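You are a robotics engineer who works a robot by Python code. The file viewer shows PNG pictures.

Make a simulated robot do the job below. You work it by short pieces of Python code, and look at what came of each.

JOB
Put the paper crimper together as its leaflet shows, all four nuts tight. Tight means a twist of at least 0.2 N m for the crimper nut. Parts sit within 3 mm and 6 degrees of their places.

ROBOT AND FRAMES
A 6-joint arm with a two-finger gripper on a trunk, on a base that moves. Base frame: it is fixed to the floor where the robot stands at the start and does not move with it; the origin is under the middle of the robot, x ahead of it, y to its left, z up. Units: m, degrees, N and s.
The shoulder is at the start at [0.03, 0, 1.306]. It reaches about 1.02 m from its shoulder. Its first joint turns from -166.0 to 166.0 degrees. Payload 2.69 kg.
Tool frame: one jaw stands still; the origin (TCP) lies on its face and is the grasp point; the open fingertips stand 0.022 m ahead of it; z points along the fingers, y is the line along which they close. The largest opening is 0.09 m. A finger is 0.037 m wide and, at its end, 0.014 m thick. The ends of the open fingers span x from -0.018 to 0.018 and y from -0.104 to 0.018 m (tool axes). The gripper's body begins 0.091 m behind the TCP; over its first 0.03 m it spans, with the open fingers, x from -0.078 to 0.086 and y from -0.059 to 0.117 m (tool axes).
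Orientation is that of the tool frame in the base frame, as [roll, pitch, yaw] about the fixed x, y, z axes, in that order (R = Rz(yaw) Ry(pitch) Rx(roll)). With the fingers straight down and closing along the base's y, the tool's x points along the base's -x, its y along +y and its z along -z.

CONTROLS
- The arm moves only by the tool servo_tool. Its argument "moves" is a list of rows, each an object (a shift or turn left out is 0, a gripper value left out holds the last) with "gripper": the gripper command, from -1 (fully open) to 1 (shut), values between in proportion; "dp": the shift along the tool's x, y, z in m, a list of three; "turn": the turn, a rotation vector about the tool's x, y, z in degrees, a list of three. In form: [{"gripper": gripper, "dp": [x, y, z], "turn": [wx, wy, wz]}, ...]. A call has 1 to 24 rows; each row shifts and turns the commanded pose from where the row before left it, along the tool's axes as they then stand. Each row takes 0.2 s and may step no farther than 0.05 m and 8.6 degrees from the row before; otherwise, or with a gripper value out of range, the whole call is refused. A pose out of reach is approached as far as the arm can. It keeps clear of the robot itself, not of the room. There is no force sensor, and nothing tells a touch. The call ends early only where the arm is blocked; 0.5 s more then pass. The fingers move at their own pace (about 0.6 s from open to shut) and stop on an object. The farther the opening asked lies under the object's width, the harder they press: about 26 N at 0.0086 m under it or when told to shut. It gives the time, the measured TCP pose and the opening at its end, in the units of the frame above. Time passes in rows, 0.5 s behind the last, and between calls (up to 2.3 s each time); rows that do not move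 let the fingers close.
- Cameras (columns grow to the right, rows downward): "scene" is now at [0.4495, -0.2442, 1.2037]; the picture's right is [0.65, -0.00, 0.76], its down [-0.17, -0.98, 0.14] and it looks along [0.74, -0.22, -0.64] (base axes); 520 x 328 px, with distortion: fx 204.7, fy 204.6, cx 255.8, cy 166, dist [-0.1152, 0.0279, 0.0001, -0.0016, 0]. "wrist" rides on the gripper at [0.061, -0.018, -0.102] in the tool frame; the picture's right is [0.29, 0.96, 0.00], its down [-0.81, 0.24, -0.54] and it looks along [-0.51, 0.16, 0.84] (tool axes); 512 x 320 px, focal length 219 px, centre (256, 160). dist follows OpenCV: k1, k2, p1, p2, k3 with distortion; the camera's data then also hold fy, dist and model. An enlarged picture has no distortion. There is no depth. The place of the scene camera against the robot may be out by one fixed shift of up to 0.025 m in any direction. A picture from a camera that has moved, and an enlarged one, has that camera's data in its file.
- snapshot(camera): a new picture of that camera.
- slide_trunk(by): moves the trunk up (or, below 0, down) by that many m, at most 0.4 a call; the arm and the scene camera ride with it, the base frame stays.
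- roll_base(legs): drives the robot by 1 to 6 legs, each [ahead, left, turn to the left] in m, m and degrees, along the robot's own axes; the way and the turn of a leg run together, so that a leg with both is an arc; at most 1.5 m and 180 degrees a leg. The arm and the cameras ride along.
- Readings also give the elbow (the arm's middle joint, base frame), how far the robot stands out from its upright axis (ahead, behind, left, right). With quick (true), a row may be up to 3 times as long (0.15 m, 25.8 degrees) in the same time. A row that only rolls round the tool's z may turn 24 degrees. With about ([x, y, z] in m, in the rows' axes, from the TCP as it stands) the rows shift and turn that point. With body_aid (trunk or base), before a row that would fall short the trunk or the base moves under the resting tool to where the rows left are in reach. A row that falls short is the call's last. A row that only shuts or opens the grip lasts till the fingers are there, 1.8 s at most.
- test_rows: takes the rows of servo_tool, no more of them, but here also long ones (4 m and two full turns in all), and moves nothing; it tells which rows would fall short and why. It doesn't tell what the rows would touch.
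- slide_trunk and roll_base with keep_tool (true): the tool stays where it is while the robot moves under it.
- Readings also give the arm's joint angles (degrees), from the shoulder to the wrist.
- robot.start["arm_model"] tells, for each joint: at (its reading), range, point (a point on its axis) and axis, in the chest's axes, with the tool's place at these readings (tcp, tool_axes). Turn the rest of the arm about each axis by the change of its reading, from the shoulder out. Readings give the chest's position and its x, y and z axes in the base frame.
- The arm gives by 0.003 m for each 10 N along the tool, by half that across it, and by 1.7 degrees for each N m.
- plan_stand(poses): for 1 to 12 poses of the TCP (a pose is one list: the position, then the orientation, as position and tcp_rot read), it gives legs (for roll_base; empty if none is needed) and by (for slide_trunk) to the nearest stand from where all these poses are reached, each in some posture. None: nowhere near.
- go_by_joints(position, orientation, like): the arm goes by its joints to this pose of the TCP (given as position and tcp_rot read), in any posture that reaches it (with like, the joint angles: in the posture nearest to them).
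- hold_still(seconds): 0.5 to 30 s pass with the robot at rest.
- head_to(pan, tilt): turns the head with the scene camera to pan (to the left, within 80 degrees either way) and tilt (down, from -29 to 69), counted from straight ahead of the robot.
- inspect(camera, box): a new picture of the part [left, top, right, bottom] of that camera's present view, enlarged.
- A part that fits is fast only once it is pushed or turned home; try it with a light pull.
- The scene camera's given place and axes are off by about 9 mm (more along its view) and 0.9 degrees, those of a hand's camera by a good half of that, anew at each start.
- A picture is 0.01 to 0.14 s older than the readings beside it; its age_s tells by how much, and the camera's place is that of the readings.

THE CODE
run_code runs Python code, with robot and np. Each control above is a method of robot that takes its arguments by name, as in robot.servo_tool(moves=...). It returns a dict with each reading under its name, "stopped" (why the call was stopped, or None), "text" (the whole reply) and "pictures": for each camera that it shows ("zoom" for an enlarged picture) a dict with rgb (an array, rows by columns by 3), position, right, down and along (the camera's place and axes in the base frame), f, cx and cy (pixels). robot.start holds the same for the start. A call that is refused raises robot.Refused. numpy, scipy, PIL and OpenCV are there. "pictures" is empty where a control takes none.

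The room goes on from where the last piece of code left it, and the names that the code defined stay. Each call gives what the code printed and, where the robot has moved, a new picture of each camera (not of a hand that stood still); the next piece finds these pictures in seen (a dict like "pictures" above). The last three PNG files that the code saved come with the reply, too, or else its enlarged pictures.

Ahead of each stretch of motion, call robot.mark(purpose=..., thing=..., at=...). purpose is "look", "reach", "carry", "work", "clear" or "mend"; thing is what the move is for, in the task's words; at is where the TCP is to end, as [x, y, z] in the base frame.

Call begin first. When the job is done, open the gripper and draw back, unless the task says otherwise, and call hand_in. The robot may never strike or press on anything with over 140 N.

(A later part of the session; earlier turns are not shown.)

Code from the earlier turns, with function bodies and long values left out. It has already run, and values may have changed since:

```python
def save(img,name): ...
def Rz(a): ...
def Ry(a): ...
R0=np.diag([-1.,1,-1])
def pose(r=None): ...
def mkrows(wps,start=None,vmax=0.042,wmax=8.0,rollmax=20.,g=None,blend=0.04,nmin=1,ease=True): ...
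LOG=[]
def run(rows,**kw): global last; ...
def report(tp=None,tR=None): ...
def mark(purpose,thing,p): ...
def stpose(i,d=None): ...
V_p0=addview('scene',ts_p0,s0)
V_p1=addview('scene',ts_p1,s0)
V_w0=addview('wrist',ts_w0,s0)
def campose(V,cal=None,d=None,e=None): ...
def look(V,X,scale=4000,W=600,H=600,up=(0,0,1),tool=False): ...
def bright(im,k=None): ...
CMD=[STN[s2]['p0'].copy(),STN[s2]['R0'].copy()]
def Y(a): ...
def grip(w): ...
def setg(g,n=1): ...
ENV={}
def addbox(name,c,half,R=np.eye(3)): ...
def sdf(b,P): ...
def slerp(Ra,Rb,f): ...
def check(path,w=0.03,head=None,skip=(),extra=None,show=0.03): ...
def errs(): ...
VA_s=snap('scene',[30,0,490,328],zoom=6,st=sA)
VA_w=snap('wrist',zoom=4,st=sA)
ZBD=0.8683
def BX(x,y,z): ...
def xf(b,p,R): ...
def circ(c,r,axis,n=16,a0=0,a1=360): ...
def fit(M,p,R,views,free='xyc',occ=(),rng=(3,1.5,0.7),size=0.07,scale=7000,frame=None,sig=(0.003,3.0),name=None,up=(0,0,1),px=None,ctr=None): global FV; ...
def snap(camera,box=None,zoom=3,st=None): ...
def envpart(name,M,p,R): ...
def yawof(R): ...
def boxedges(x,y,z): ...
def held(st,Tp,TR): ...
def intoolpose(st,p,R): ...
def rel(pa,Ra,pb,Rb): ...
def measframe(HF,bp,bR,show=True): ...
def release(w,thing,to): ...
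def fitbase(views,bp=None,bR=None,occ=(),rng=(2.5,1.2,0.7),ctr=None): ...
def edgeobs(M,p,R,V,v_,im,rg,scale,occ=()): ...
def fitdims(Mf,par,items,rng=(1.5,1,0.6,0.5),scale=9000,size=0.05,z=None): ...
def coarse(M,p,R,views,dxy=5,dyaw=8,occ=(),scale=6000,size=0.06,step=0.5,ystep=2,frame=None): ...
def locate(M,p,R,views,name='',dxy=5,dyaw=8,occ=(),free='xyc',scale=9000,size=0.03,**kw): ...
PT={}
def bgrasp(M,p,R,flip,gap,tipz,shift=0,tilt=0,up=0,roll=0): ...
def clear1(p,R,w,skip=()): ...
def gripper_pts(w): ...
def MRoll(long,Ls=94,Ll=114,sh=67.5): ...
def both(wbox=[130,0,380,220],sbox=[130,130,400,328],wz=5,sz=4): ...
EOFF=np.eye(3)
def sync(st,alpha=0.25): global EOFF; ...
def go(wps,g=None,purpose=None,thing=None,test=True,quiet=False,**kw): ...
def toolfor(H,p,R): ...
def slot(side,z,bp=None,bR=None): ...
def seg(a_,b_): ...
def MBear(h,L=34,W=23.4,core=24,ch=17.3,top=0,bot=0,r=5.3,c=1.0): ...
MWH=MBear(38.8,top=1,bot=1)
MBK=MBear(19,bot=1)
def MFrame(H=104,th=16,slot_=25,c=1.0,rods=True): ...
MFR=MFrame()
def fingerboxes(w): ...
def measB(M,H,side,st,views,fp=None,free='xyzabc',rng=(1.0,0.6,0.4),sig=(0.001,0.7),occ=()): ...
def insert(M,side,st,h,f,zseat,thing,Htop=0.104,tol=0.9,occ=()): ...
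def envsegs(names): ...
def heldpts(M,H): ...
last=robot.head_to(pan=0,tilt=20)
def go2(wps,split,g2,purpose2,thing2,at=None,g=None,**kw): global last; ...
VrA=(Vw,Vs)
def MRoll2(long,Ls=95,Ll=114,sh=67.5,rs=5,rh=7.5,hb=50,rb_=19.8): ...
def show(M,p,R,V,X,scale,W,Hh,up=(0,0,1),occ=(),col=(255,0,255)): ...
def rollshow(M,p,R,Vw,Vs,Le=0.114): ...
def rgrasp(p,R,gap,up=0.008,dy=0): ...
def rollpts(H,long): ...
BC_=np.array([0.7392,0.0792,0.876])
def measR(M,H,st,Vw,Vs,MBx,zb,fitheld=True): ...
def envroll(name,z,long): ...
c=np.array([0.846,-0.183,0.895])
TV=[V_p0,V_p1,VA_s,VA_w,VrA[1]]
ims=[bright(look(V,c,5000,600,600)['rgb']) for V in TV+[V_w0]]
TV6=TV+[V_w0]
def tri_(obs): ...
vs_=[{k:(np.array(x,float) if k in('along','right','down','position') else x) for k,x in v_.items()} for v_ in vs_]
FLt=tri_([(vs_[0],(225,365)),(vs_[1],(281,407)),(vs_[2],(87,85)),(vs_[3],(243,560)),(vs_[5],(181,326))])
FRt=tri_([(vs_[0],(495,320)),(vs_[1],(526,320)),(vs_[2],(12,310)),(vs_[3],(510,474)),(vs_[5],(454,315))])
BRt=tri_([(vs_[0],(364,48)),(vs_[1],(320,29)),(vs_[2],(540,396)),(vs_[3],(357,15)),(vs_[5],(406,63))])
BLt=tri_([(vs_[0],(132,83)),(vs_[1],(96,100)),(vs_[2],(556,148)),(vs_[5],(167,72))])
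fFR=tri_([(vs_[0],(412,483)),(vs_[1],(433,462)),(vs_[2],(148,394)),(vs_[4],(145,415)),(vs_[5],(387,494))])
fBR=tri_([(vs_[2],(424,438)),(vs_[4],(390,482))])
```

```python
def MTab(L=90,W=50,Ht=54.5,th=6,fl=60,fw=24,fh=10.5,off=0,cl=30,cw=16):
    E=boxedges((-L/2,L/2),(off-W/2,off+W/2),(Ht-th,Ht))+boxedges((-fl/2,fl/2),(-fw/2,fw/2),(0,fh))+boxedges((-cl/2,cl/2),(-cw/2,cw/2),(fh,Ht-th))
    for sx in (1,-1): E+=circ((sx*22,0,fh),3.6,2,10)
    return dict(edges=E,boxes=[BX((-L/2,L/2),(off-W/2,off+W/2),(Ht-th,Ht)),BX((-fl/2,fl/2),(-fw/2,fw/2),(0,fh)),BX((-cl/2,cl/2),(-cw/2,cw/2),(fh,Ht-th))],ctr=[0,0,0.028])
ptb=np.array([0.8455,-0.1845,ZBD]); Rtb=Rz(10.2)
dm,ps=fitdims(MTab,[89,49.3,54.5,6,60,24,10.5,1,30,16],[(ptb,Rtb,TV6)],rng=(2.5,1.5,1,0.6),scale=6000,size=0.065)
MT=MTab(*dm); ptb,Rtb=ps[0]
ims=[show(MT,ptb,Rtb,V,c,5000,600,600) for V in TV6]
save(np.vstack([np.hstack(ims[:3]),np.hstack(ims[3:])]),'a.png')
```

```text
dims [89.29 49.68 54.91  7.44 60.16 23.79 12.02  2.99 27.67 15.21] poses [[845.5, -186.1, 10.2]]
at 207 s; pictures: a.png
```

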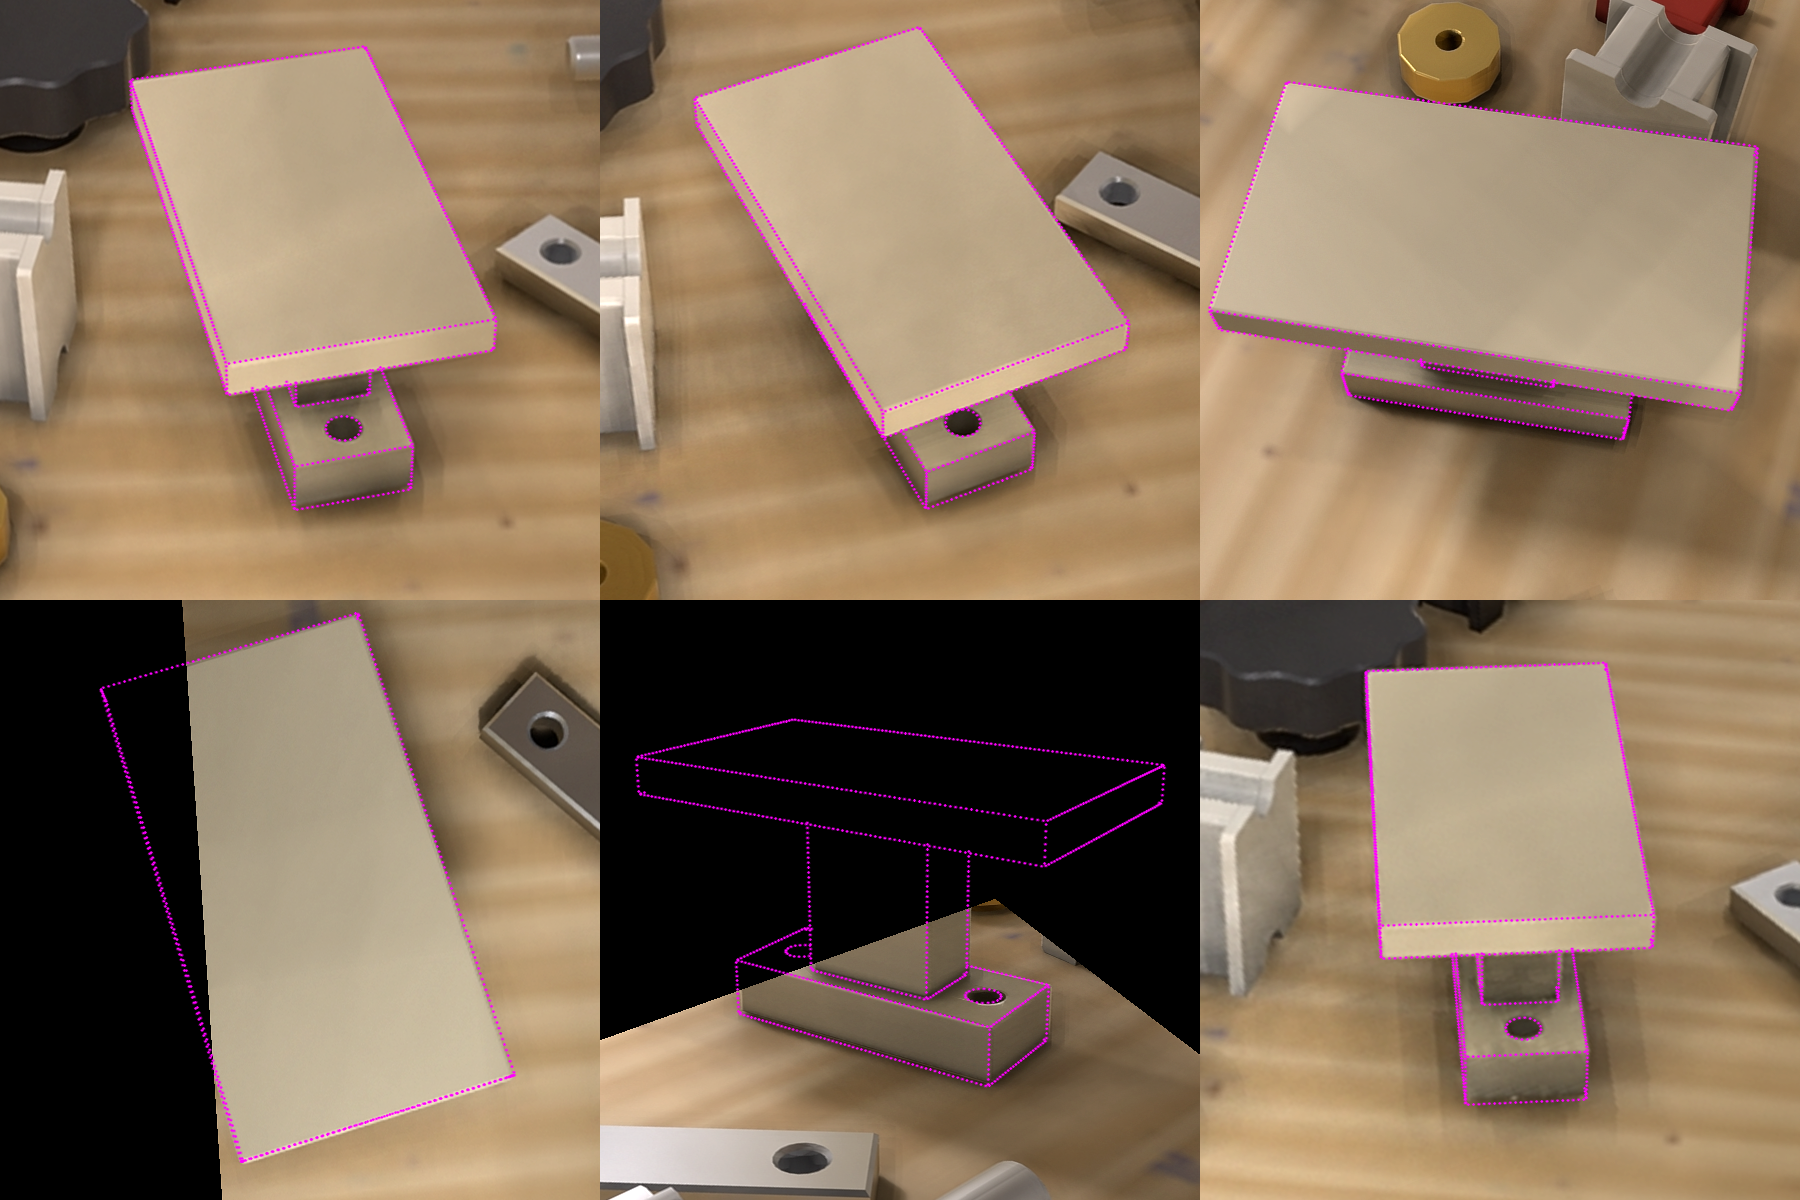

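```python
envpart('table',MT,ptb,Rtb); PT['table']=(ptb,Rtb)
p,R=PT['white1'][:2]; res_=[]
for shift in (0,-0.005,-0.009,-0.012):
  for tilt in (0,-5,-10,-15,-20,-25):
    for tipz in (0.023,0.026):
        pg,Rg=bgrasp(MWH,p,R,0,0.0015,tipz,shift=shift,tilt=tilt)
        d=min(clear1(pg-Rg[:,2]*u,Rg,0.028,skip=('white1',))[0] for u in (0,0.01,0.02,0.03))
        res_.append((round(d[0]*1000,1),d[1:],shift,tilt,tipz))
for r_ in sorted(res_,reverse=True)[:60:2]: print(r_)
```

```text
(np.float64(2.8), ('mov', 'table:0'), -0.012, -20, 0.026)
(np.float64(2.5), ('body', 'fR:1'), -0.012, -25, 0.023)
(np.float64(2.2), ('body', 'fR:1'), -0.009, -25, 0.026)
(np.float64(2.0), ('mov', 'table:0'), -0.012, -15, 0.026)
(np.float64(1.2), ('mov', 'table:0'), -0.005, -25, 0.026)
(np.float64(1.1), ('mov', 'table:0'), -0.009, -20, 0.023)
(np.float64(0.9), ('mov', 'table:0'), -0.009, -15, 0.026)
(np.float64(0.3), ('mov', 'table:0'), -0.005, -20, 0.026)
(np.float64(0.2), ('mov', 'table:0'), -0.012, -10, 0.023)
(np.float64(0.1), ('mov', 'table:0'), -0.009, -15, 0.023)
(np.float64(-0.4), ('mov', 'table:0'), -0.012, 0, 0.026)
(np.float64(-0.5), ('mov', 'table:0'), -0.005, -15, 0.023)
(np.float64(-0.6), ('mov', 'table:0'), 0, -25, 0.023)
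(np.float64(-0.7), ('mov', 'table:0'), -0.012, -5, 0.023)
(np.float64(-1.3), ('mov', 'table:0'), -0.005, -10, 0.026)
(np.float64(-1.5), ('mov', 'table:0'), 0, -20, 0.026)
(np.float64(-1.5), ('mov', 'table:0'), -0.009, 0, 0.026)
(np.float64(-1.7), ('mov', 'table:0'), -0.009, -5, 0.023)
(np.float64(-1.9), ('mov', 'table:0'), 0, -15, 0.026)
(np.float64(-2.2), ('mov', 'table:0'), 0, -5, 0.023)
(np.float64(-2.3), ('mov', 'table:0'), 0, -15, 0.023)
(np.float64(-2.6), ('mov', 'table:0'), 0, 0, 0.023)
(np.float64(-2.6), ('mov', 'table:0'), -0.009, 0, 0.023)
(np.float64(-3.2), ('mov', 'table:0'), 0, -5, 0.026)
at 207 s; pictures: none, as the robot has not moved
```

```python
envpart('white1',MWH,p,R); res_=[]
for shift in (-0.004,-0.008):
  for tilt in (0,-8):
    for roll in (-5,-8,-11,-14):
      for tipz in (0.024,):
        pg,Rg=bgrasp(MWH,p,R,0,0.0015,tipz,shift=shift,tilt=tilt,roll=roll)
        for w_ in (0.028,0.030):
            ap=slerp(Rg,R@Ry(tilt)@R0,0.7)[:,2]
            d=min(clear1(pg-ap*u,Rg,w_,skip=('white1',))[0] for u in (0,0.01,0.02,0.03))
            G=gripper_pts(w_); d2=min(sdf(ENV[k],pg-ap*u+G['mov']@Rg.T).min() for k in ENV if k.startswith('white1') for u in (0,0.005,0.01,0.015))
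            res_.append((round(min(d[0],d2)*1000,1),round(d[0]*1000,1),round(d2*1000,1),d[1:],shift,tilt,roll,tipz,w_))
for r_ in sorted(res_,reverse=True): print(r_)
```

```text
(np.float64(2.1), np.float64(2.1), np.float64(2.3), ('mov', 'table:0'), -0.008, 0, -11, 0.024, 0.03)
(np.float64(1.8), np.float64(3.6), np.float64(1.8), ('mov', 'table:0'), -0.008, 0, -14, 0.024, 0.03)
(np.float64(1.8), np.float64(2.2), np.float64(1.8), ('mov', 'table:0'), -0.004, 0, -14, 0.024, 0.03)
(np.float64(1.5), np.float64(1.7), np.float64(1.5), ('mov', 'table:0'), -0.008, -8, -5, 0.024, 0.028)
(np.float64(1.3), np.float64(1.3), np.float64(2.8), ('body', 'rod1'), -0.008, -8, -8, 0.024, 0.03)
(np.float64(1.1), np.float64(5.2), np.float64(1.1), ('mov', 'table:0'), -0.008, 0, -14, 0.024, 0.028)
(np.float64(1.1), np.float64(3.8), np.float64(1.1), ('mov', 'table:0'), -0.004, 0, -14, 0.024, 0.028)
(np.float64(1.0), np.float64(1.8), np.float64(1.0), ('mov', 'table:0'), -0.008, 0, -8, 0.024, 0.028)
(np.float64(0.8), np.float64(1.8), np.float64(0.8), ('body', 'fR:1'), -0.004, -8, -8, 0.024, 0.028)
(np.float64(0.8), np.float64(1.3), np.float64(0.8), ('body', 'rod1'), -0.008, -8, -8, 0.024, 0.028)
(np.float64(0.7), np.float64(0.7), np.float64(2.3), ('mov', 'table:0'), -0.004, 0, -11, 0.024, 0.03)
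(np.float64(0.6), np.float64(0.6), np.float64(3.0), ('mov', 'table:0'), -0.008, 0, -8, 0.024, 0.03)
(np.float64(0.5), np.float64(0.5), np.float64(2.8), ('mov', 'table:0'), -0.004, -8, -8, 0.024, 0.03)
(np.float64(0.5), np.float64(0.5), np.float64(1.0), ('mov', 'table:0'), -0.004, 0, -8, 0.024, 0.028)
(np.float64(0.3), np.float64(0.3), np.float64(1.6), ('mov', 'table:0'), -0.008, 0, -5, 0.024, 0.028)
(np.float64(0.3), np.float64(0.3), np.float64(1.5), ('mov', 'table:0'), -0.004, -8, -5, 0.024, 0.028)
(np.float64(0.2), np.float64(3.7), np.float64(0.2), ('mov', 'table:0'), -0.008, 0, -11, 0.024, 0.028)
(np.float64(0.2), np.float64(2.3), np.float64(0.2), ('mov', 'table:0'), -0.004, 0, -11, 0.024, 0.028)
(np.float64(0.1), np.float64(0.1), np.float64(3.5), ('mov', 'table:0'), -0.008, -8, -5, 0.024, 0.03)
(np.float64(-0.7), np.float64(-0.7), np.float64(3.0), ('mov', 'table:0'), -0.004, 0, -8, 0.024, 0.03)
(np.float64(-0.7), np.float64(-0.7), np.float64(2.2), ('body', 'fR:1'), -0.004, -8, -11, 0.024, 0.03)
(np.float64(-0.7), np.float64(-0.7), np.float64(0.3), ('body', 'fR:1'), -0.004, -8, -11, 0.024, 0.028)
(np.float64(-0.8), np.float64(-0.8), np.float64(3.5), ('mov', 'table:0'), -0.004, -8, -5, 0.024, 0.03)
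(np.float64(-1.1), np.float64(-1.1), np.float64(1.6), ('mov', 'table:0'), -0.004, 0, -5, 0.024, 0.028)
(np.float64(-1.2), np.float64(-1.2), np.float64(3.6), ('mov', 'table:0'), -0.008, 0, -5, 0.024, 0.03)
(np.float64(-1.9), np.float64(-1.9), np.float64(1.7), ('body', 'fR:1'), -0.004, -8, -14, 0.024, 0.03)
(np.float64(-1.9), np.float64(-1.9), np.float64(-0.1), ('body', 'fR:1'), -0.004, -8, -14, 0.024, 0.028)
(np.float64(-2.0), np.float64(-2.0), np.float64(3.6), ('mov', 'table:0'), -0.004, 0, -5, 0.024, 0.03)
(np.float64(-2.9), np.float64(-2.9), np.float64(2.2), ('body', 'fR:1'), -0.008, -8, -11, 0.024, 0.03)
(np.float64(-2.9), np.float64(-2.9), np.float64(0.3), ('body', 'fR:1'), -0.008, -8, -11, 0.024, 0.028)
(np.float64(-5.0), np.float64(-5.0), np.float64(1.7), ('body', 'fR:1'), -0.008, -8, -14, 0.024, 0.03)
(np.float64(-5.0), np.float64(-5.0), np.float64(0.4), ('body', 'fR:1'), -0.008, -8, -14, 0.024, 0.028)
at 207 s; pictures: none, as the robot has not moved
```

```python
WG=dict(shift=-0.012,roll=-8)
pg,Rg=bgrasp(MWH,p,R,0,0.0015,0.024,**WG); pre=pg+[0,0,0.04]
check([(pg+[0,0,u],Rg) for u in (0.04,0.03,0.02,0.01,0)],0.029,show=0.02)
cp=CMD[0].copy()
wps=[(cp+[0.003,0,0.005],CMD[1]),(cp+[0.004,0,0.115],CMD[1]),(np.array([0.83,-0.06,1.035]),slerp(CMD[1],Rg,0.8)),(pre+[0,0,0.03],Rg),(pre,Rg)]
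rows,path=mkrows(wps,start=CMD,blend=0.025); check(path,0.049,show=0.02); print(len(rows))
```

```text
J range [  5.  15. 112. -10.  49.  13.] [  5.  18. 114. -10.  55.  14.]
[(('mov', 'white1:0'), 2, 4), (('mov', 'white1:1'), 2, 4), (('fix', 'white1:2'), 2, 3), (('fix', 'white1:3'), 2, 3), (('mov', 'table:0'), 2, 4), (('mov', 'white1:4'), 4, 4), (('mov', 'white1:5'), 4, 4), (('fix', 'white1:4'), 4, 3), (('fix', 'white1:5'), 4, 3), (('body', 'rod1'), 14, 4), (('body', 'fR:1'), 16, 4), (('fix', 'red1:0'), 20, 4)]
J range [-16.   0. 109. -10.  47.  12.] [  5.  15. 126.   0.  67. 107.]
[(('fix', 'RA:b1'), 4, 0), (('fix', 'RA:c2'), 4, 0), (('fix', 'RA:c1'), 6, 0), (('fix', 'RA:b0'), 6, 0), (('mov', 'RA:b2'), 8, 0), (('mov', 'RA:b0'), 8, 0), (('mov', 'RA:c2'), 8, 0), (('mov', 'RA:b1'), 8, 0), (('fix', 'RA:b2'), 11, 0), (('fix', 'RA:c0'), 13, 0), (('mov', 'RA:c0'), 14, 0), (('mov', 'RA:c1'), 15, 0), (('mov', 'table:0'), 15, 14), (('fix', 'RA:s'), 16, 0), (('mov', 'RA:s'), 18, 0), (('fix', 'RA:x'), 19, 0)]
15
at 207 s; pictures: none, as the robot has not moved
```

```python
def flow(wps,g2=None,zfree=1.02,purpose=None,thing=None,at=None,**kw):
    """one flowing path; the gripper goes to g2 once the TCP has passed height zfree"""
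    rows,path=mkrows([(p,R@EOFF) for p,R in wps],start=(CMD[0],CMD[1]@EOFF),**kw)
    if g2 is not None:
        k=min(len(rows)-1,next((i for i,(p,R) in enumerate(path) if p[2]>zfree),len(rows)//2)+2)
        for r_ in rows[k:]: r_['gripper']=float(g2)
    tx=robot.test_rows(moves=rows[:24])['text']
    if 'every row is in reach' not in tx: print(tx); raise RuntimeError('not in reach')
    if purpose: mark(purpose,thing,wps[-1][0] if at is None else at)
    r=run(rows)
    if r['stopped']: CMD[0],CMD[1]=pose(); raise RuntimeError('stopped: '+str(r['stopped']))
    CMD[0],CMD[1]=np.array(wps[-1][0],float),wps[-1][1].copy(); report(*CMD); return r
release(0.05,'lower roller',wps[0][0]+[0,0,0.03])
go([(cp+[0.0035,0,0.002],CMD[1]),(cp+[0.004,0,0.035],CMD[1])],blend=0.002,vmax=0.03)
flow(wps[1:],grip(0.029),purpose='reach',thing='white bearing',at=pg,blend=0.025)
st,Vw,Vs=both([100,0,400,240],[100,100,420,328])
tocc=[ENV['table:0']]
o=locate(MWH,p,R,[Vw,Vs],'white1',dxy=3,dyaw=4,free='xyzc',size=0.04,occ=tocc); print(yawof(o[1])); save(o[2],'a.png')
ot=fit(MT,ptb,Rtb,[Vw],'xy',rng=(2,1,0.6),size=0.06,scale=6000,name='table'); save(ot[2],'b.png')
```

```text
p [0.7589 0.0807 0.9172] open 0.0504 J [-17.2, 7.4, 0.0, 128.0, 0.3, 44.3, 108.0] err mm [-0.3  1.1 -0.2] rot [ 0.2  -0.15  0.05]
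p [0.7626 0.0806 0.9516] open 0.0504 J [-16.9, 4.8, 0.0, 124.9, 0.4, 50.1, 107.7] err mm [-0.6  0.9 -0.8] rot [ 0.2  -0.05  0.15]
p [ 0.8532 -0.1031  0.9537] open 0.0291 J [4.8, 14.5, 0.0, 111.9, -9.6, 55.1, 12.8] err mm [ 0.2  0.1 -0.4] rot [-0.03  0.41  0.29]
fit white1 (coarse [ 0.  -0.5], yaw -10.7) p [ 0.8614 -0.1226  0.8694] d mm [-0.22 -0.02  1.06] deg [0.  0.  0.1] n [225, 117] inl 0.92
-10.584023119232894
fit table p [ 0.8456 -0.1866  0.8683] d mm [ 0.1  -0.57  0.  ] deg [0. 0. 0.] n [131] inl 0.80
at 212 s; pictures: scene, wrist, a.png, b.png
```

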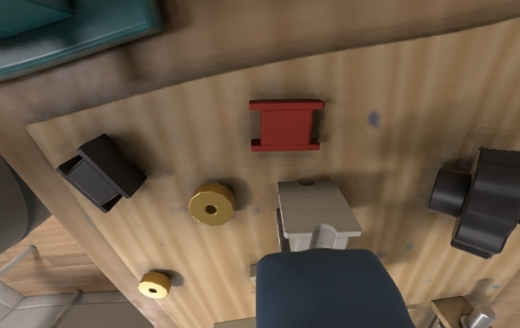

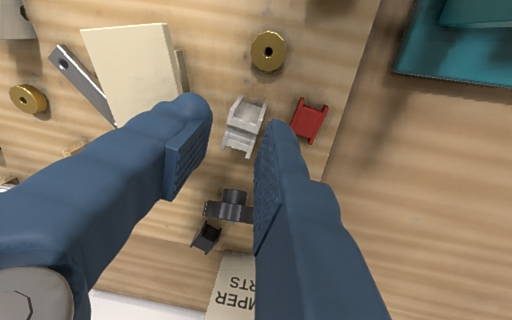

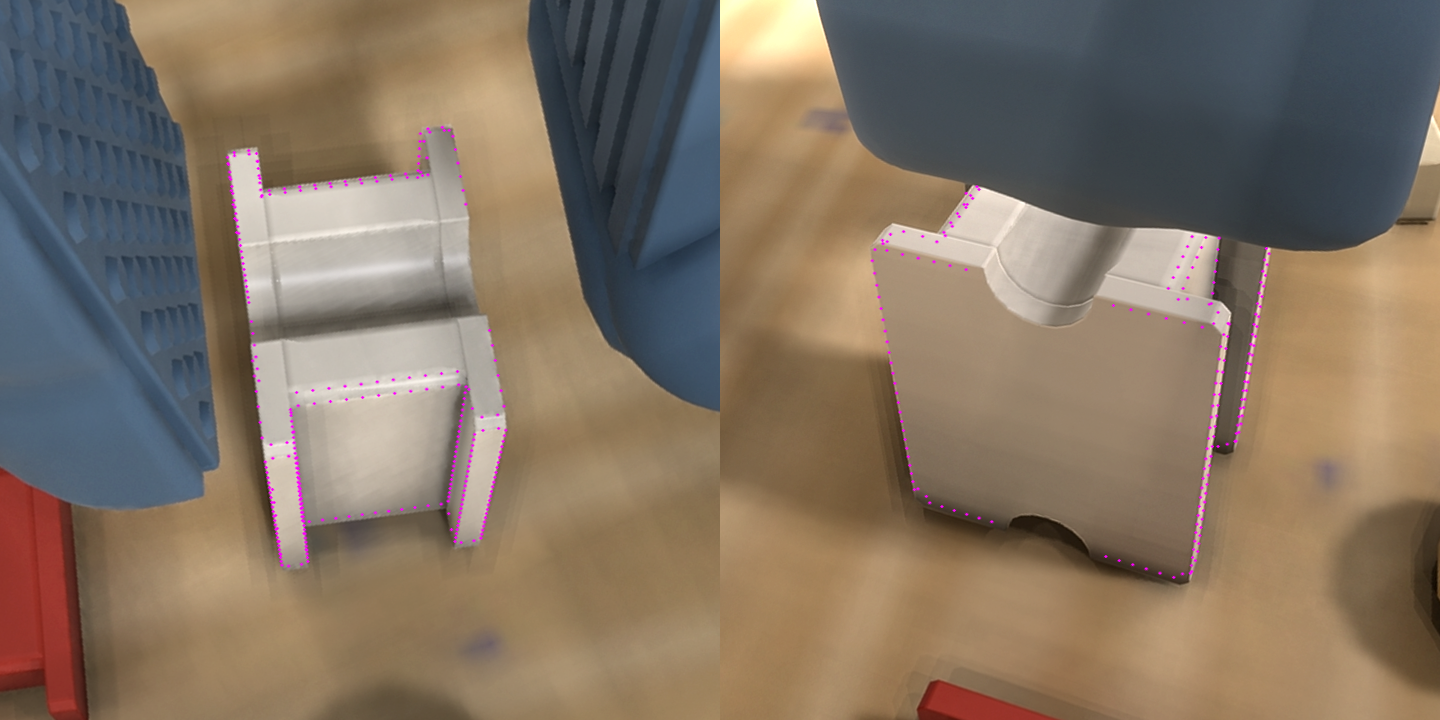

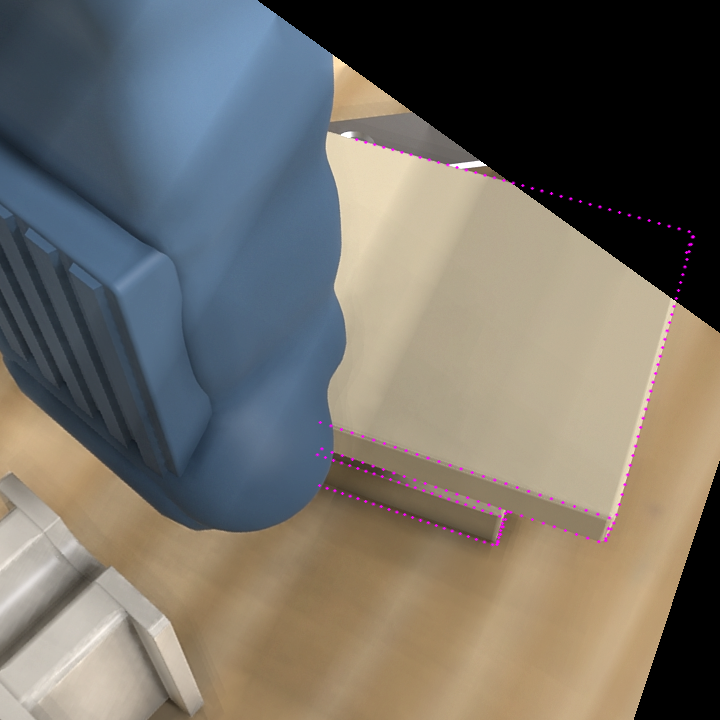

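```python
Vw3=snap('wrist',[170,160,290,270],zoom=6,st=st); Vs3=snap('scene',[400,110,520,290],zoom=6,st=st); Vwh=(Vw3,Vs3)
cw=np.array([0.965,-0.12,0.895])
a=look(Vw3,cw,6000,800,800); b=look(Vs3,cw,6000,800,800)
k1=show(MBK,*PT['black1'][:2],Vw3,cw,6000,800,800)
save(np.hstack([k1,bright(b['rgb'])]),'a.png')
```

```text
at 212 s; pictures: a.png
```

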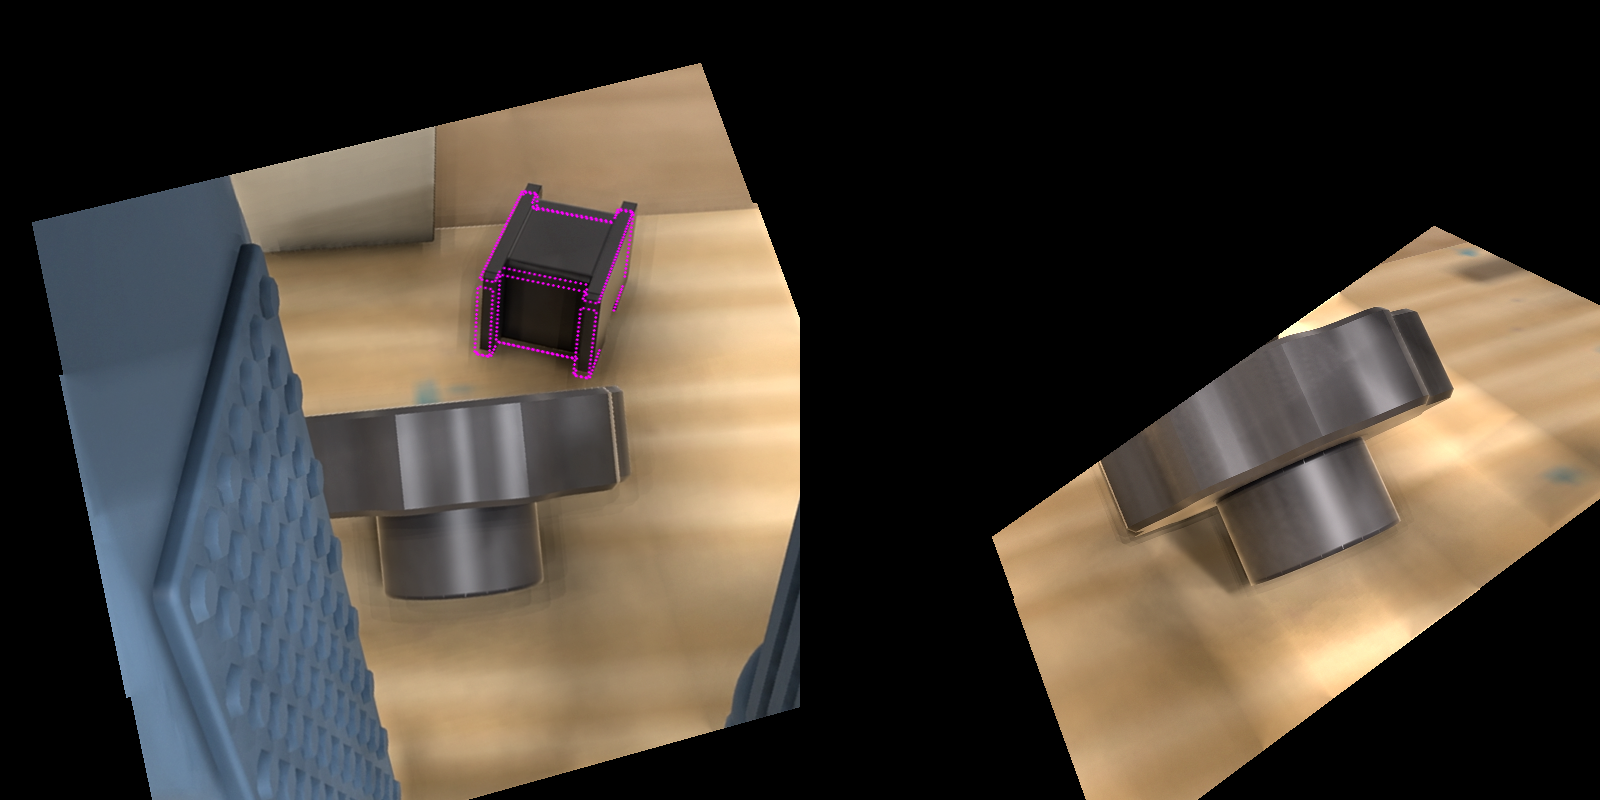

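```python
dm2,ps2=fitdims(lambda h_,W_,L_: MBear(h_,W=W_,L=L_,top=1,bot=1),[39.5,23.4,34],[(np.array([0.8614,-0.1226,0.8688]),o[1],[Vw,Vs,VA_s,V_p0,V_p1])],rng=(1.2,0.8,0.5),scale=9000,size=0.04)
envpart('table',MT,ot[0],ot[1]); envpart('white1',MWH,*o[:2])
for sh_ in (-0.012,-0.015,-0.017):
    pg,Rg=bgrasp(MWH,*o[:2],0,0.0012,0.024,shift=sh_,roll=-8)
    check([(pg+[0,0,u],Rg) for u in (0.04,0.03,0.02,0.01,0)],0.029,show=0.016)
```

```text
dims [40.13 23.23 33.17] poses [[860.9, -122.4, -10.6]]
J range [  5.  15. 112. -10.  49.  12.] [  5.  18. 114. -10.  55.  14.]
[(('fix', 'white1:2'), 2, 3), (('fix', 'white1:3'), 2, 3), (('mov', 'white1:0'), 2, 4), (('mov', 'white1:1'), 2, 4), (('mov', 'table:0'), 3, 4), (('fix', 'white1:4'), 4, 3), (('fix', 'white1:5'), 4, 3), (('mov', 'white1:4'), 4, 4), (('mov', 'white1:5'), 4, 4), (('body', 'rod1'), 13, 4)]
J range [  5.  14. 112. -10.  49.  13.] [  5.  17. 115. -10.  55.  14.]
[(('fix', 'white1:2'), 2, 3), (('fix', 'white1:3'), 2, 3), (('mov', 'white1:0'), 2, 4), (('mov', 'white1:1'), 2, 4), (('mov', 'table:0'), 4, 4), (('fix', 'white1:4'), 4, 3), (('fix', 'white1:5'), 4, 3), (('mov', 'white1:4'), 4, 4), (('mov', 'white1:5'), 4, 4), (('body', 'rod1'), 10, 4), (('body', 'fR:1'), 16, 4)]
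J range [  5.  14. 113. -10.  49.  13.] [  5.  17. 115. -10.  55.  14.]
[(('fix', 'white1:2'), 2, 3), (('fix', 'white1:3'), 2, 3), (('mov', 'white1:0'), 2, 4), (('mov', 'white1:1'), 2, 4), (('fix', 'white1:4'), 4, 3), (('fix', 'white1:5'), 4, 3), (('mov', 'table:0'), 4, 4), (('mov', 'white1:4'), 4, 4), (('mov', 'white1:5'), 4, 4), (('body', 'rod1'), 8, 4), (('body', 'fR:1'), 16, 4)]
at 212 s; pictures: none, as the robot has not moved
```

```python
MWH=MBear(40,top=1,bot=1,L=33.6); pw1=(np.array([0.8611,-0.1225,0.8688]),o[1]); envpart('white1',MWH,*pw1)
pg,Rg=bgrasp(MWH,*pw1,0,0.0012,0.0255,shift=-0.014,roll=-8)
sync(st); mark('reach','white bearing',pg)
go([(pg+[0,0,0.026],Rg),(pg,Rg)],vmax=0.011,blend=0.004); errs()
st,Vw,Vs=both([100,0,400,240],[150,130,420,328])
o=fit(MWH,*pw1,[Vw,Vs],'xyzc',scale=9000,size=0.04,name='white',rng=(1.5,1,0.5)); print(intoolpose(st,*o[:2])[0]); save(o[2],'a.png')
ot2=fit(MT,*ot[:2],[Vw],'xya',rng=(2,1,0.6),size=0.06,scale=6000,name='table'); save(ot2[2],'b.png')
```

```text
p [ 0.8494 -0.105   0.9163] open 0.0291 J [5.0, 16.9, 0.0, 115.4, -10.5, 49.0, 14.1] err mm [-1.  -1.5  0.2] rot [-0.02 -0.1   0.08]
settled err mm [-0.4 -1.4  0.4] rot [-0.06 -0.13  0.07]
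fit white p [ 0.8611 -0.1231  0.8691] d mm [ 0.05 -0.65  0.29] deg [0.   0.   0.25] n [189, 42] inl 0.91
[-0.0142 -0.0091  0.0491]
fit table p [ 0.8456 -0.1875  0.8683] d mm [-0.03 -0.87  0.  ] deg [-0.42  0.    0.  ] n [75] inl 0.72
at 213 s; pictures: scene, wrist, a.png, b.png
```

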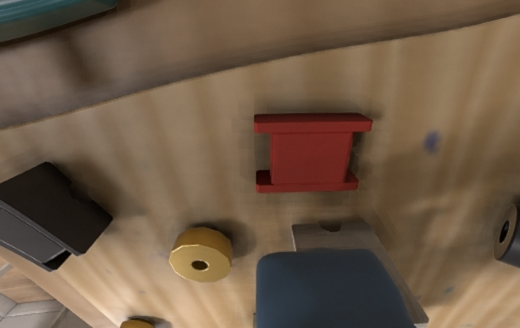

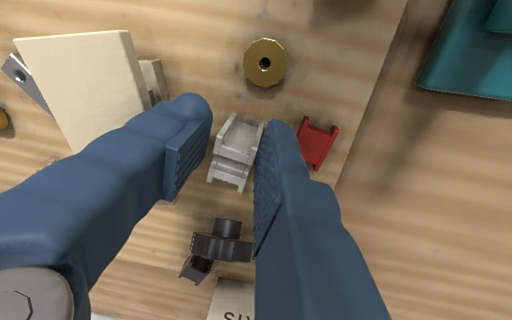

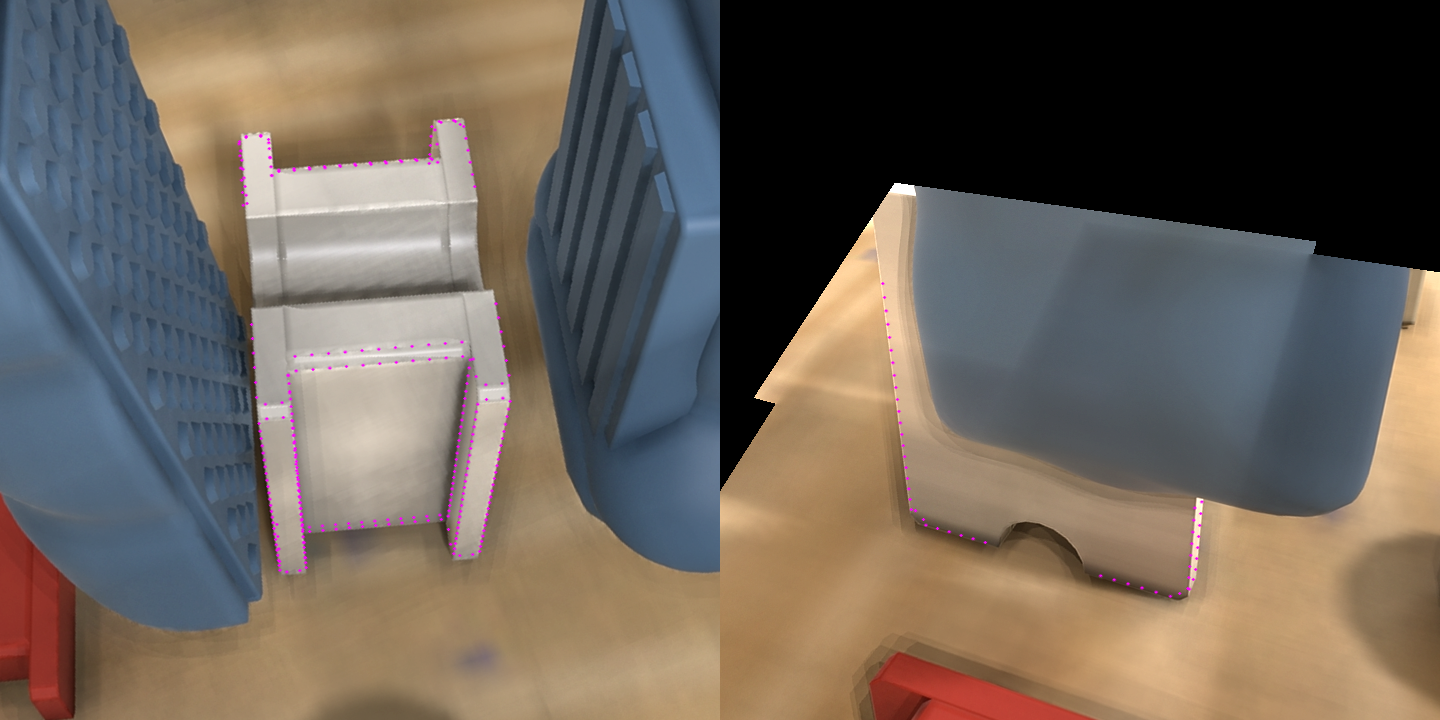

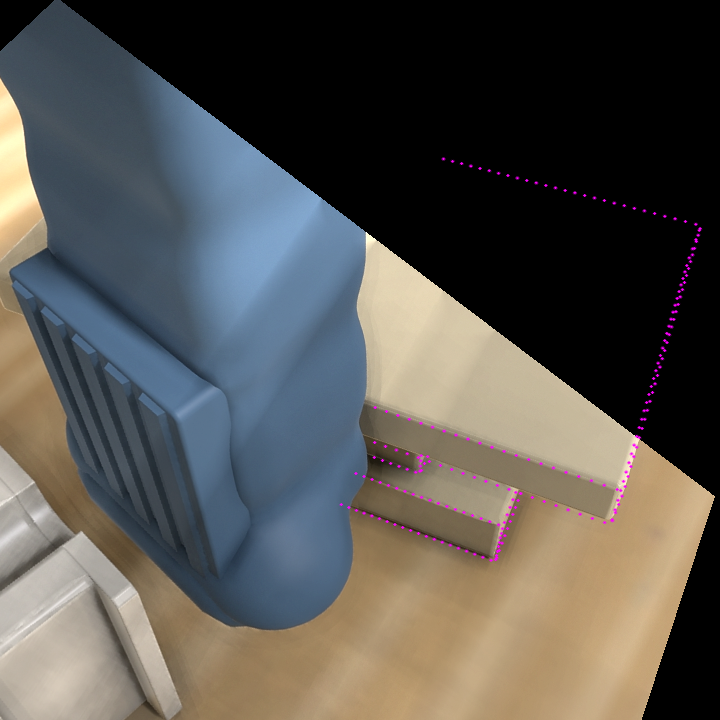

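```python
setg(1)
H=(np.array([-0.0142,-0.0123,0.0478]),np.diag([-1.,1,-1]))
st,Vw,Vs=both([150,40,340,220],[150,150,420,328])
h=fit(MWH,*held(st,*H),[Vw,Vs],'xyzabc',scale=10000,size=0.036,name='held',frame=stpose(st)[1],rng=(2,1.2,0.6),sig=(0.002,3)); save(h[2],'a.png'); H=intoolpose(st,*h[:2]); print(H[0],rel(*H,np.zeros(3),np.diag([-1.,1,-1]))[1])
envpart('white1',None,0,0)
def carrypath(H,side,z=0.112,lift=0.06,zc=1.055):
    tp_,tR_=toolfor(H,*slot(side,z,BC_)); cp=CMD[0]
    zc=max(zc,tp_[2]+0.03)
    mid=np.r_[cp[:2]*0.75+tp_[:2]*0.25,zc]
    return [(cp+[0,0,lift],CMD[1]),(mid,slerp(CMD[1],tR_,0.5)),(np.r_[tp_[:2]+0.008*(cp-tp_)[:2]/np.linalg.norm((cp-tp_)[:2]),zc],tR_),(tp_,tR_)]
wps=carrypath(H,-1); rows,path=mkrows(wps,start=CMD,blend=0.03); check(path,0.023,extra=heldpts(MWH,H),show=0.02)
```

```text
p [ 0.8502 -0.1044  0.9164] open 0.0225 J [5.0, 16.9, 0.0, 115.3, -10.5, 49.2, 14.0] err mm [-0.2 -0.9  0.3] rot [-0.02 -0.1   0.08]
fit held p [ 0.8613 -0.1229  0.8693] d mm [0.18 3.14 1.31] deg [-6.47  1.23  0.01] n [205, 39] inl 0.90
[-0.014  -0.0092  0.0491] [ 6.47  1.23 -0.01]
J range [-12.  -8. 109. -10.  52.   8.] [  5.  16. 125.  -7.  68.  17.]
[(('held', 'fR:0'), 9, 8), (('held', 'fR:1'), 9, 8), (('held', 'rod1'), 10, 8), (('held', 'rod0'), 11, 8), (('mov', 'table:0'), 12, 0), (('held', 'table:0'), 17, 0)]
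at 214 s; pictures: scene, wrist, a.png
```

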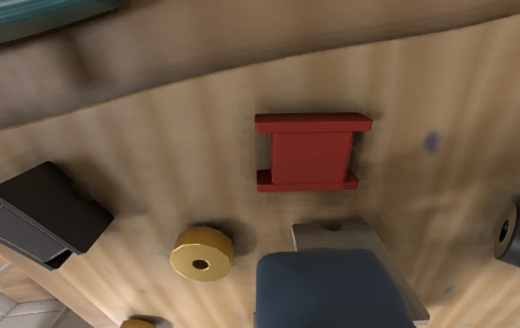

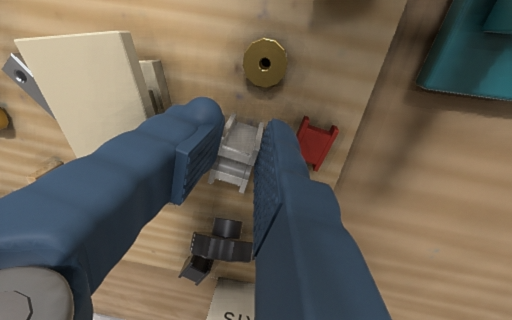

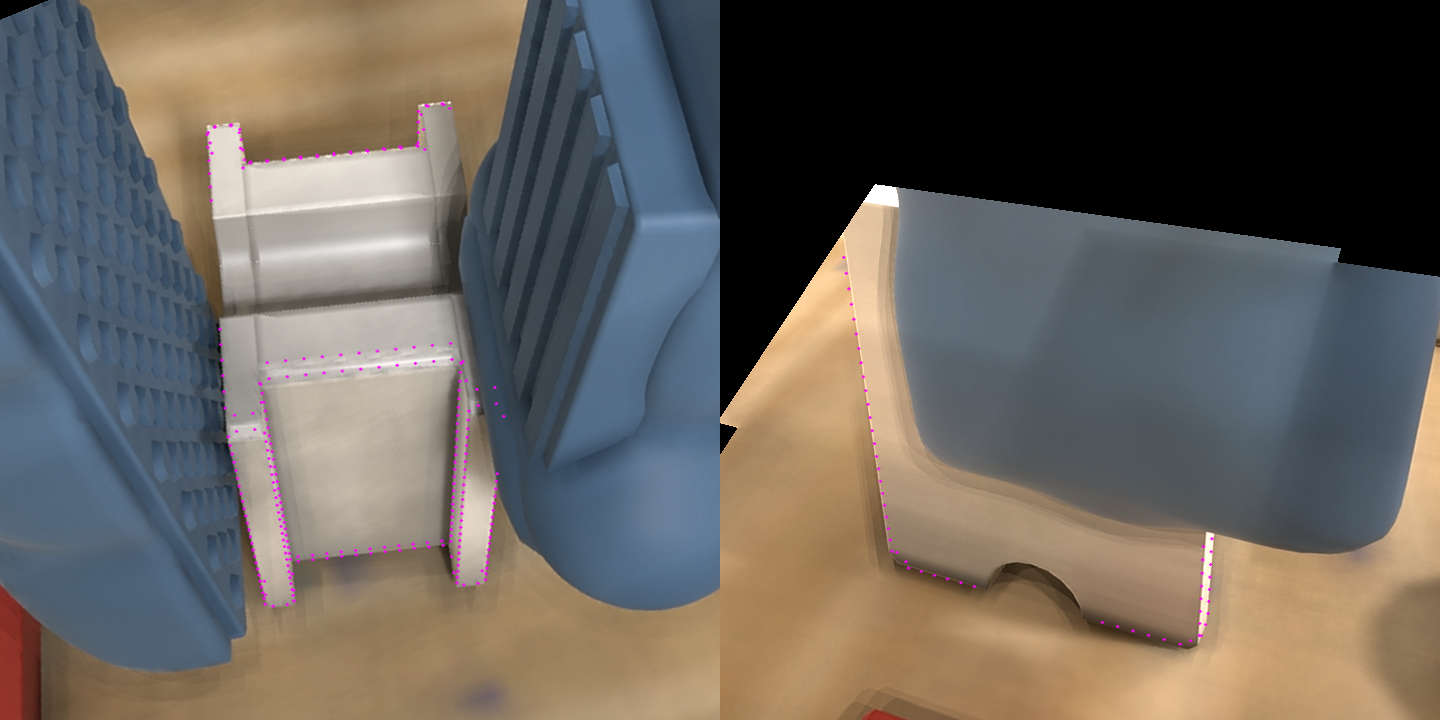

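```python
wps=carrypath(H,-1,z=0.114)
mark('carry','white bearing',toolfor(H,*slot(-1,0.034,BC_))[0])
go(wps,blend=0.03,vmax=0.035)
def measB(M,H,side,st,views,fp=None,free='xyzabc',rng=(1.0,0.6,0.4),sig=(0.001,0.7),occ=(),both_=True):
    h=fit(M,*held(st,*H),views if both_ else views[:1],free,scale=10000,size=0.035,name='held',frame=stpose(st)[1],rng=rng,sig=sig,occ=occ)
    f=fit(MFR,*(fp or slot(side,0,BC_)),views,'xyzc',scale=8046,size=0.0435,name='frame',occ=[xf(b,*h[:2]) for b in M['boxes']]+list(occ),rng=(2,1.0,0.5),ctr=[-0.005,0,0.1],px=700)
    print('part rel. to frame',rel(*h[:2],*f[:2])); save(np.vstack([h[2],f[2][:,:h[2].shape[1]]]),'fit.png'); return h,f
st,Vw,Vs=both([150,40,340,220],[150,150,420,328]); h,f=measB(MWH,H,-1,st,[Vw,Vs],sig=(0.002,2),rng=(1.5,1,0.5))
```

```text
p [0.7241 0.013  1.039 ] open 0.0000 J [-13.2, -8.5, 0.0, 124.8, -7.4, 64.1, 17.9] err mm [-0.2 -0.8  1.6] rot [-0.02 -0.28  0.1 ]
fit held p [ 0.7401 -0.0018  0.9918] d mm [-1.17 -0.09 -0.45] deg [-0.58 -3.43 -2.39] n [7, 9] inl 0.77
fit frame p [ 0.7398 -0.0015  0.8769] d mm [ 0.4  -0.73  0.91] deg [0.   0.   0.59] n [92, 290] inl 0.82
part rel. to frame (array([  0.36,  -0.23, 114.9 ]), array([ 0.38, -3.35,  2.18]))
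at 216 s; pictures: scene, wrist, fit.png
```

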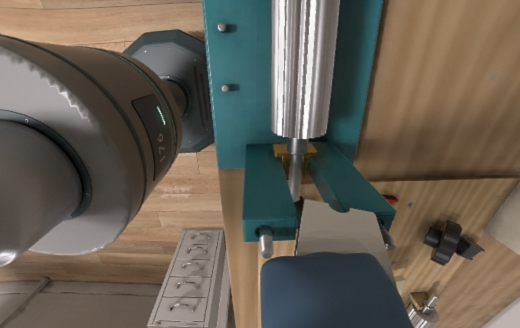

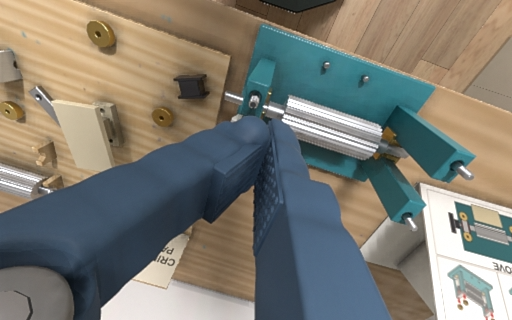

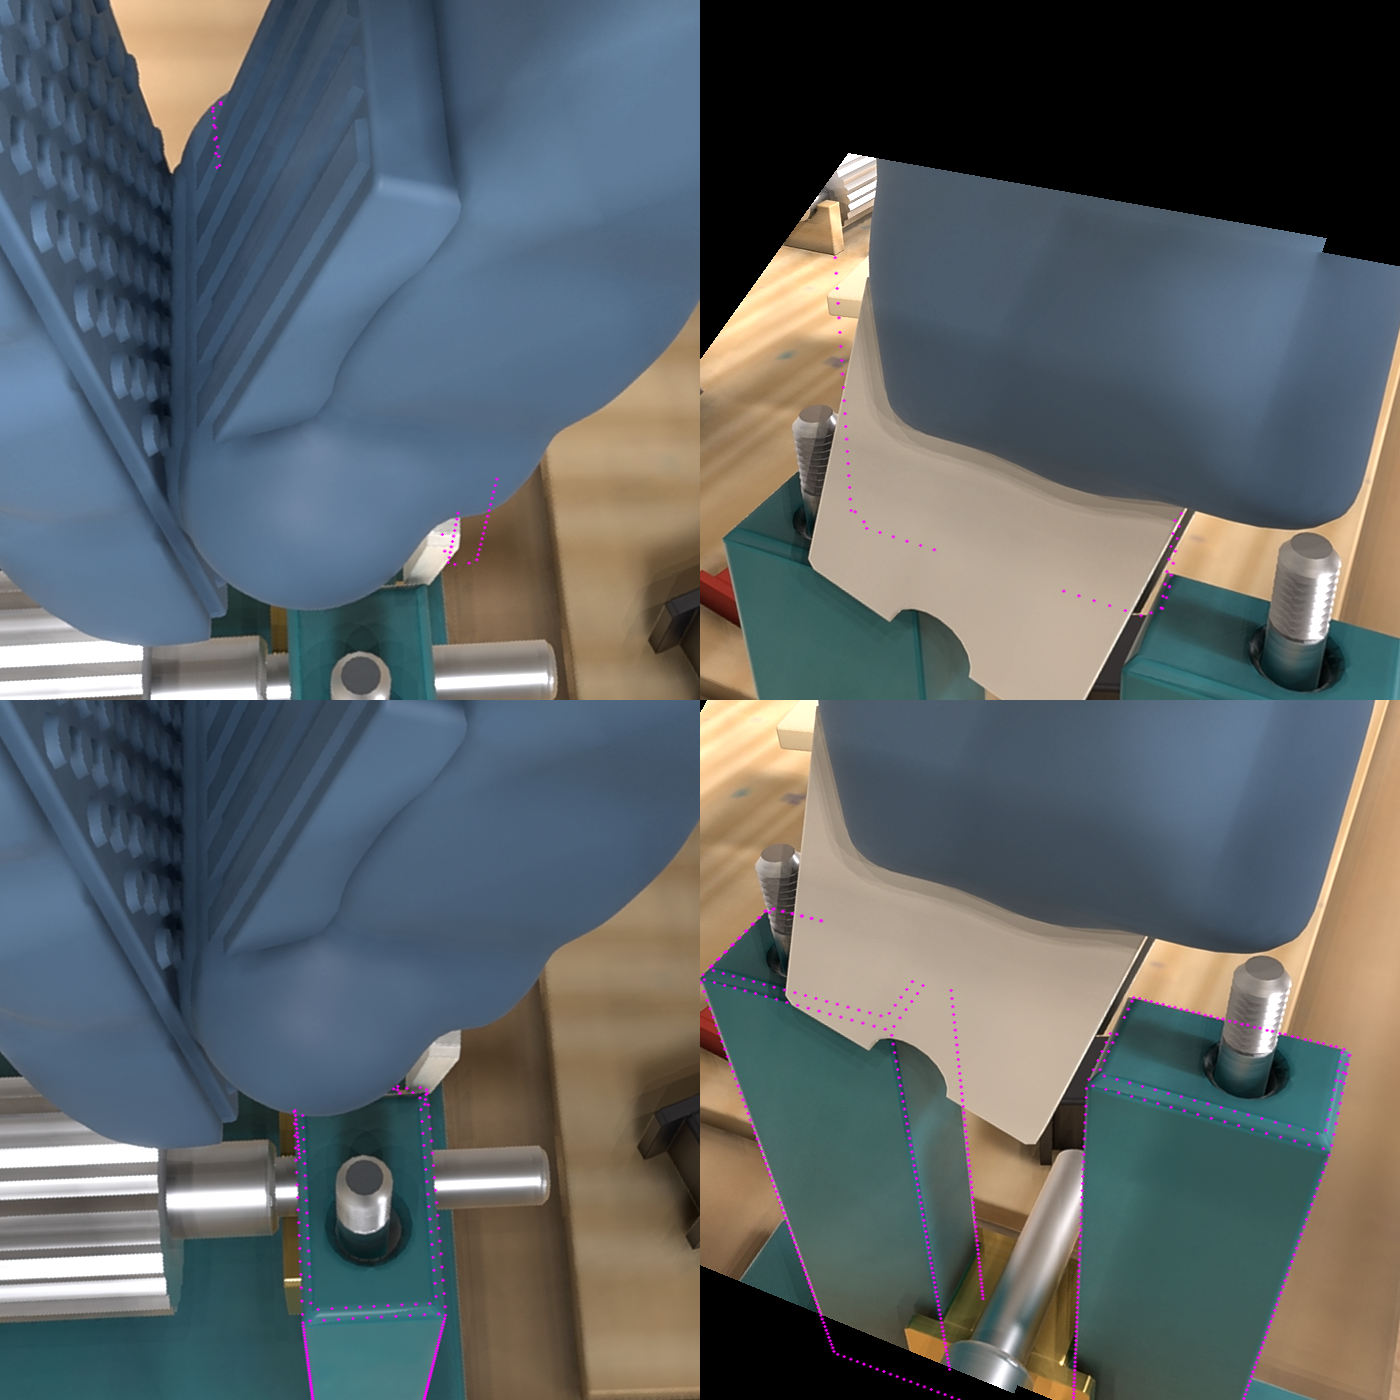

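```python
Vs=snap('scene',[200,140,440,328],zoom=6,st=st); Vw=snap('wrist',[190,60,310,190],zoom=6,st=st)
cc=f[0]+[0.003,0,0.11]
a=look(Vs,cc,9000,1000,900); b=look(Vw,cc,9000,700,900)
save(np.hstack([bright(a['rgb']),bright(b['rgb'])]),'a.png'); print(last['opening'],f[0],stpose(st)[0]); print([ (l['t'],l['opening']) for l in LOG[-4:]])
```

```text
0.0 [ 0.7398 -0.0015  0.8769] [0.7237 0.013  1.0387]
[(211.6, 0.0291), (213.0, 0.0291), (213.6, 0.0225), (216.1, 0.0)]
at 216 s; pictures: a.png
```

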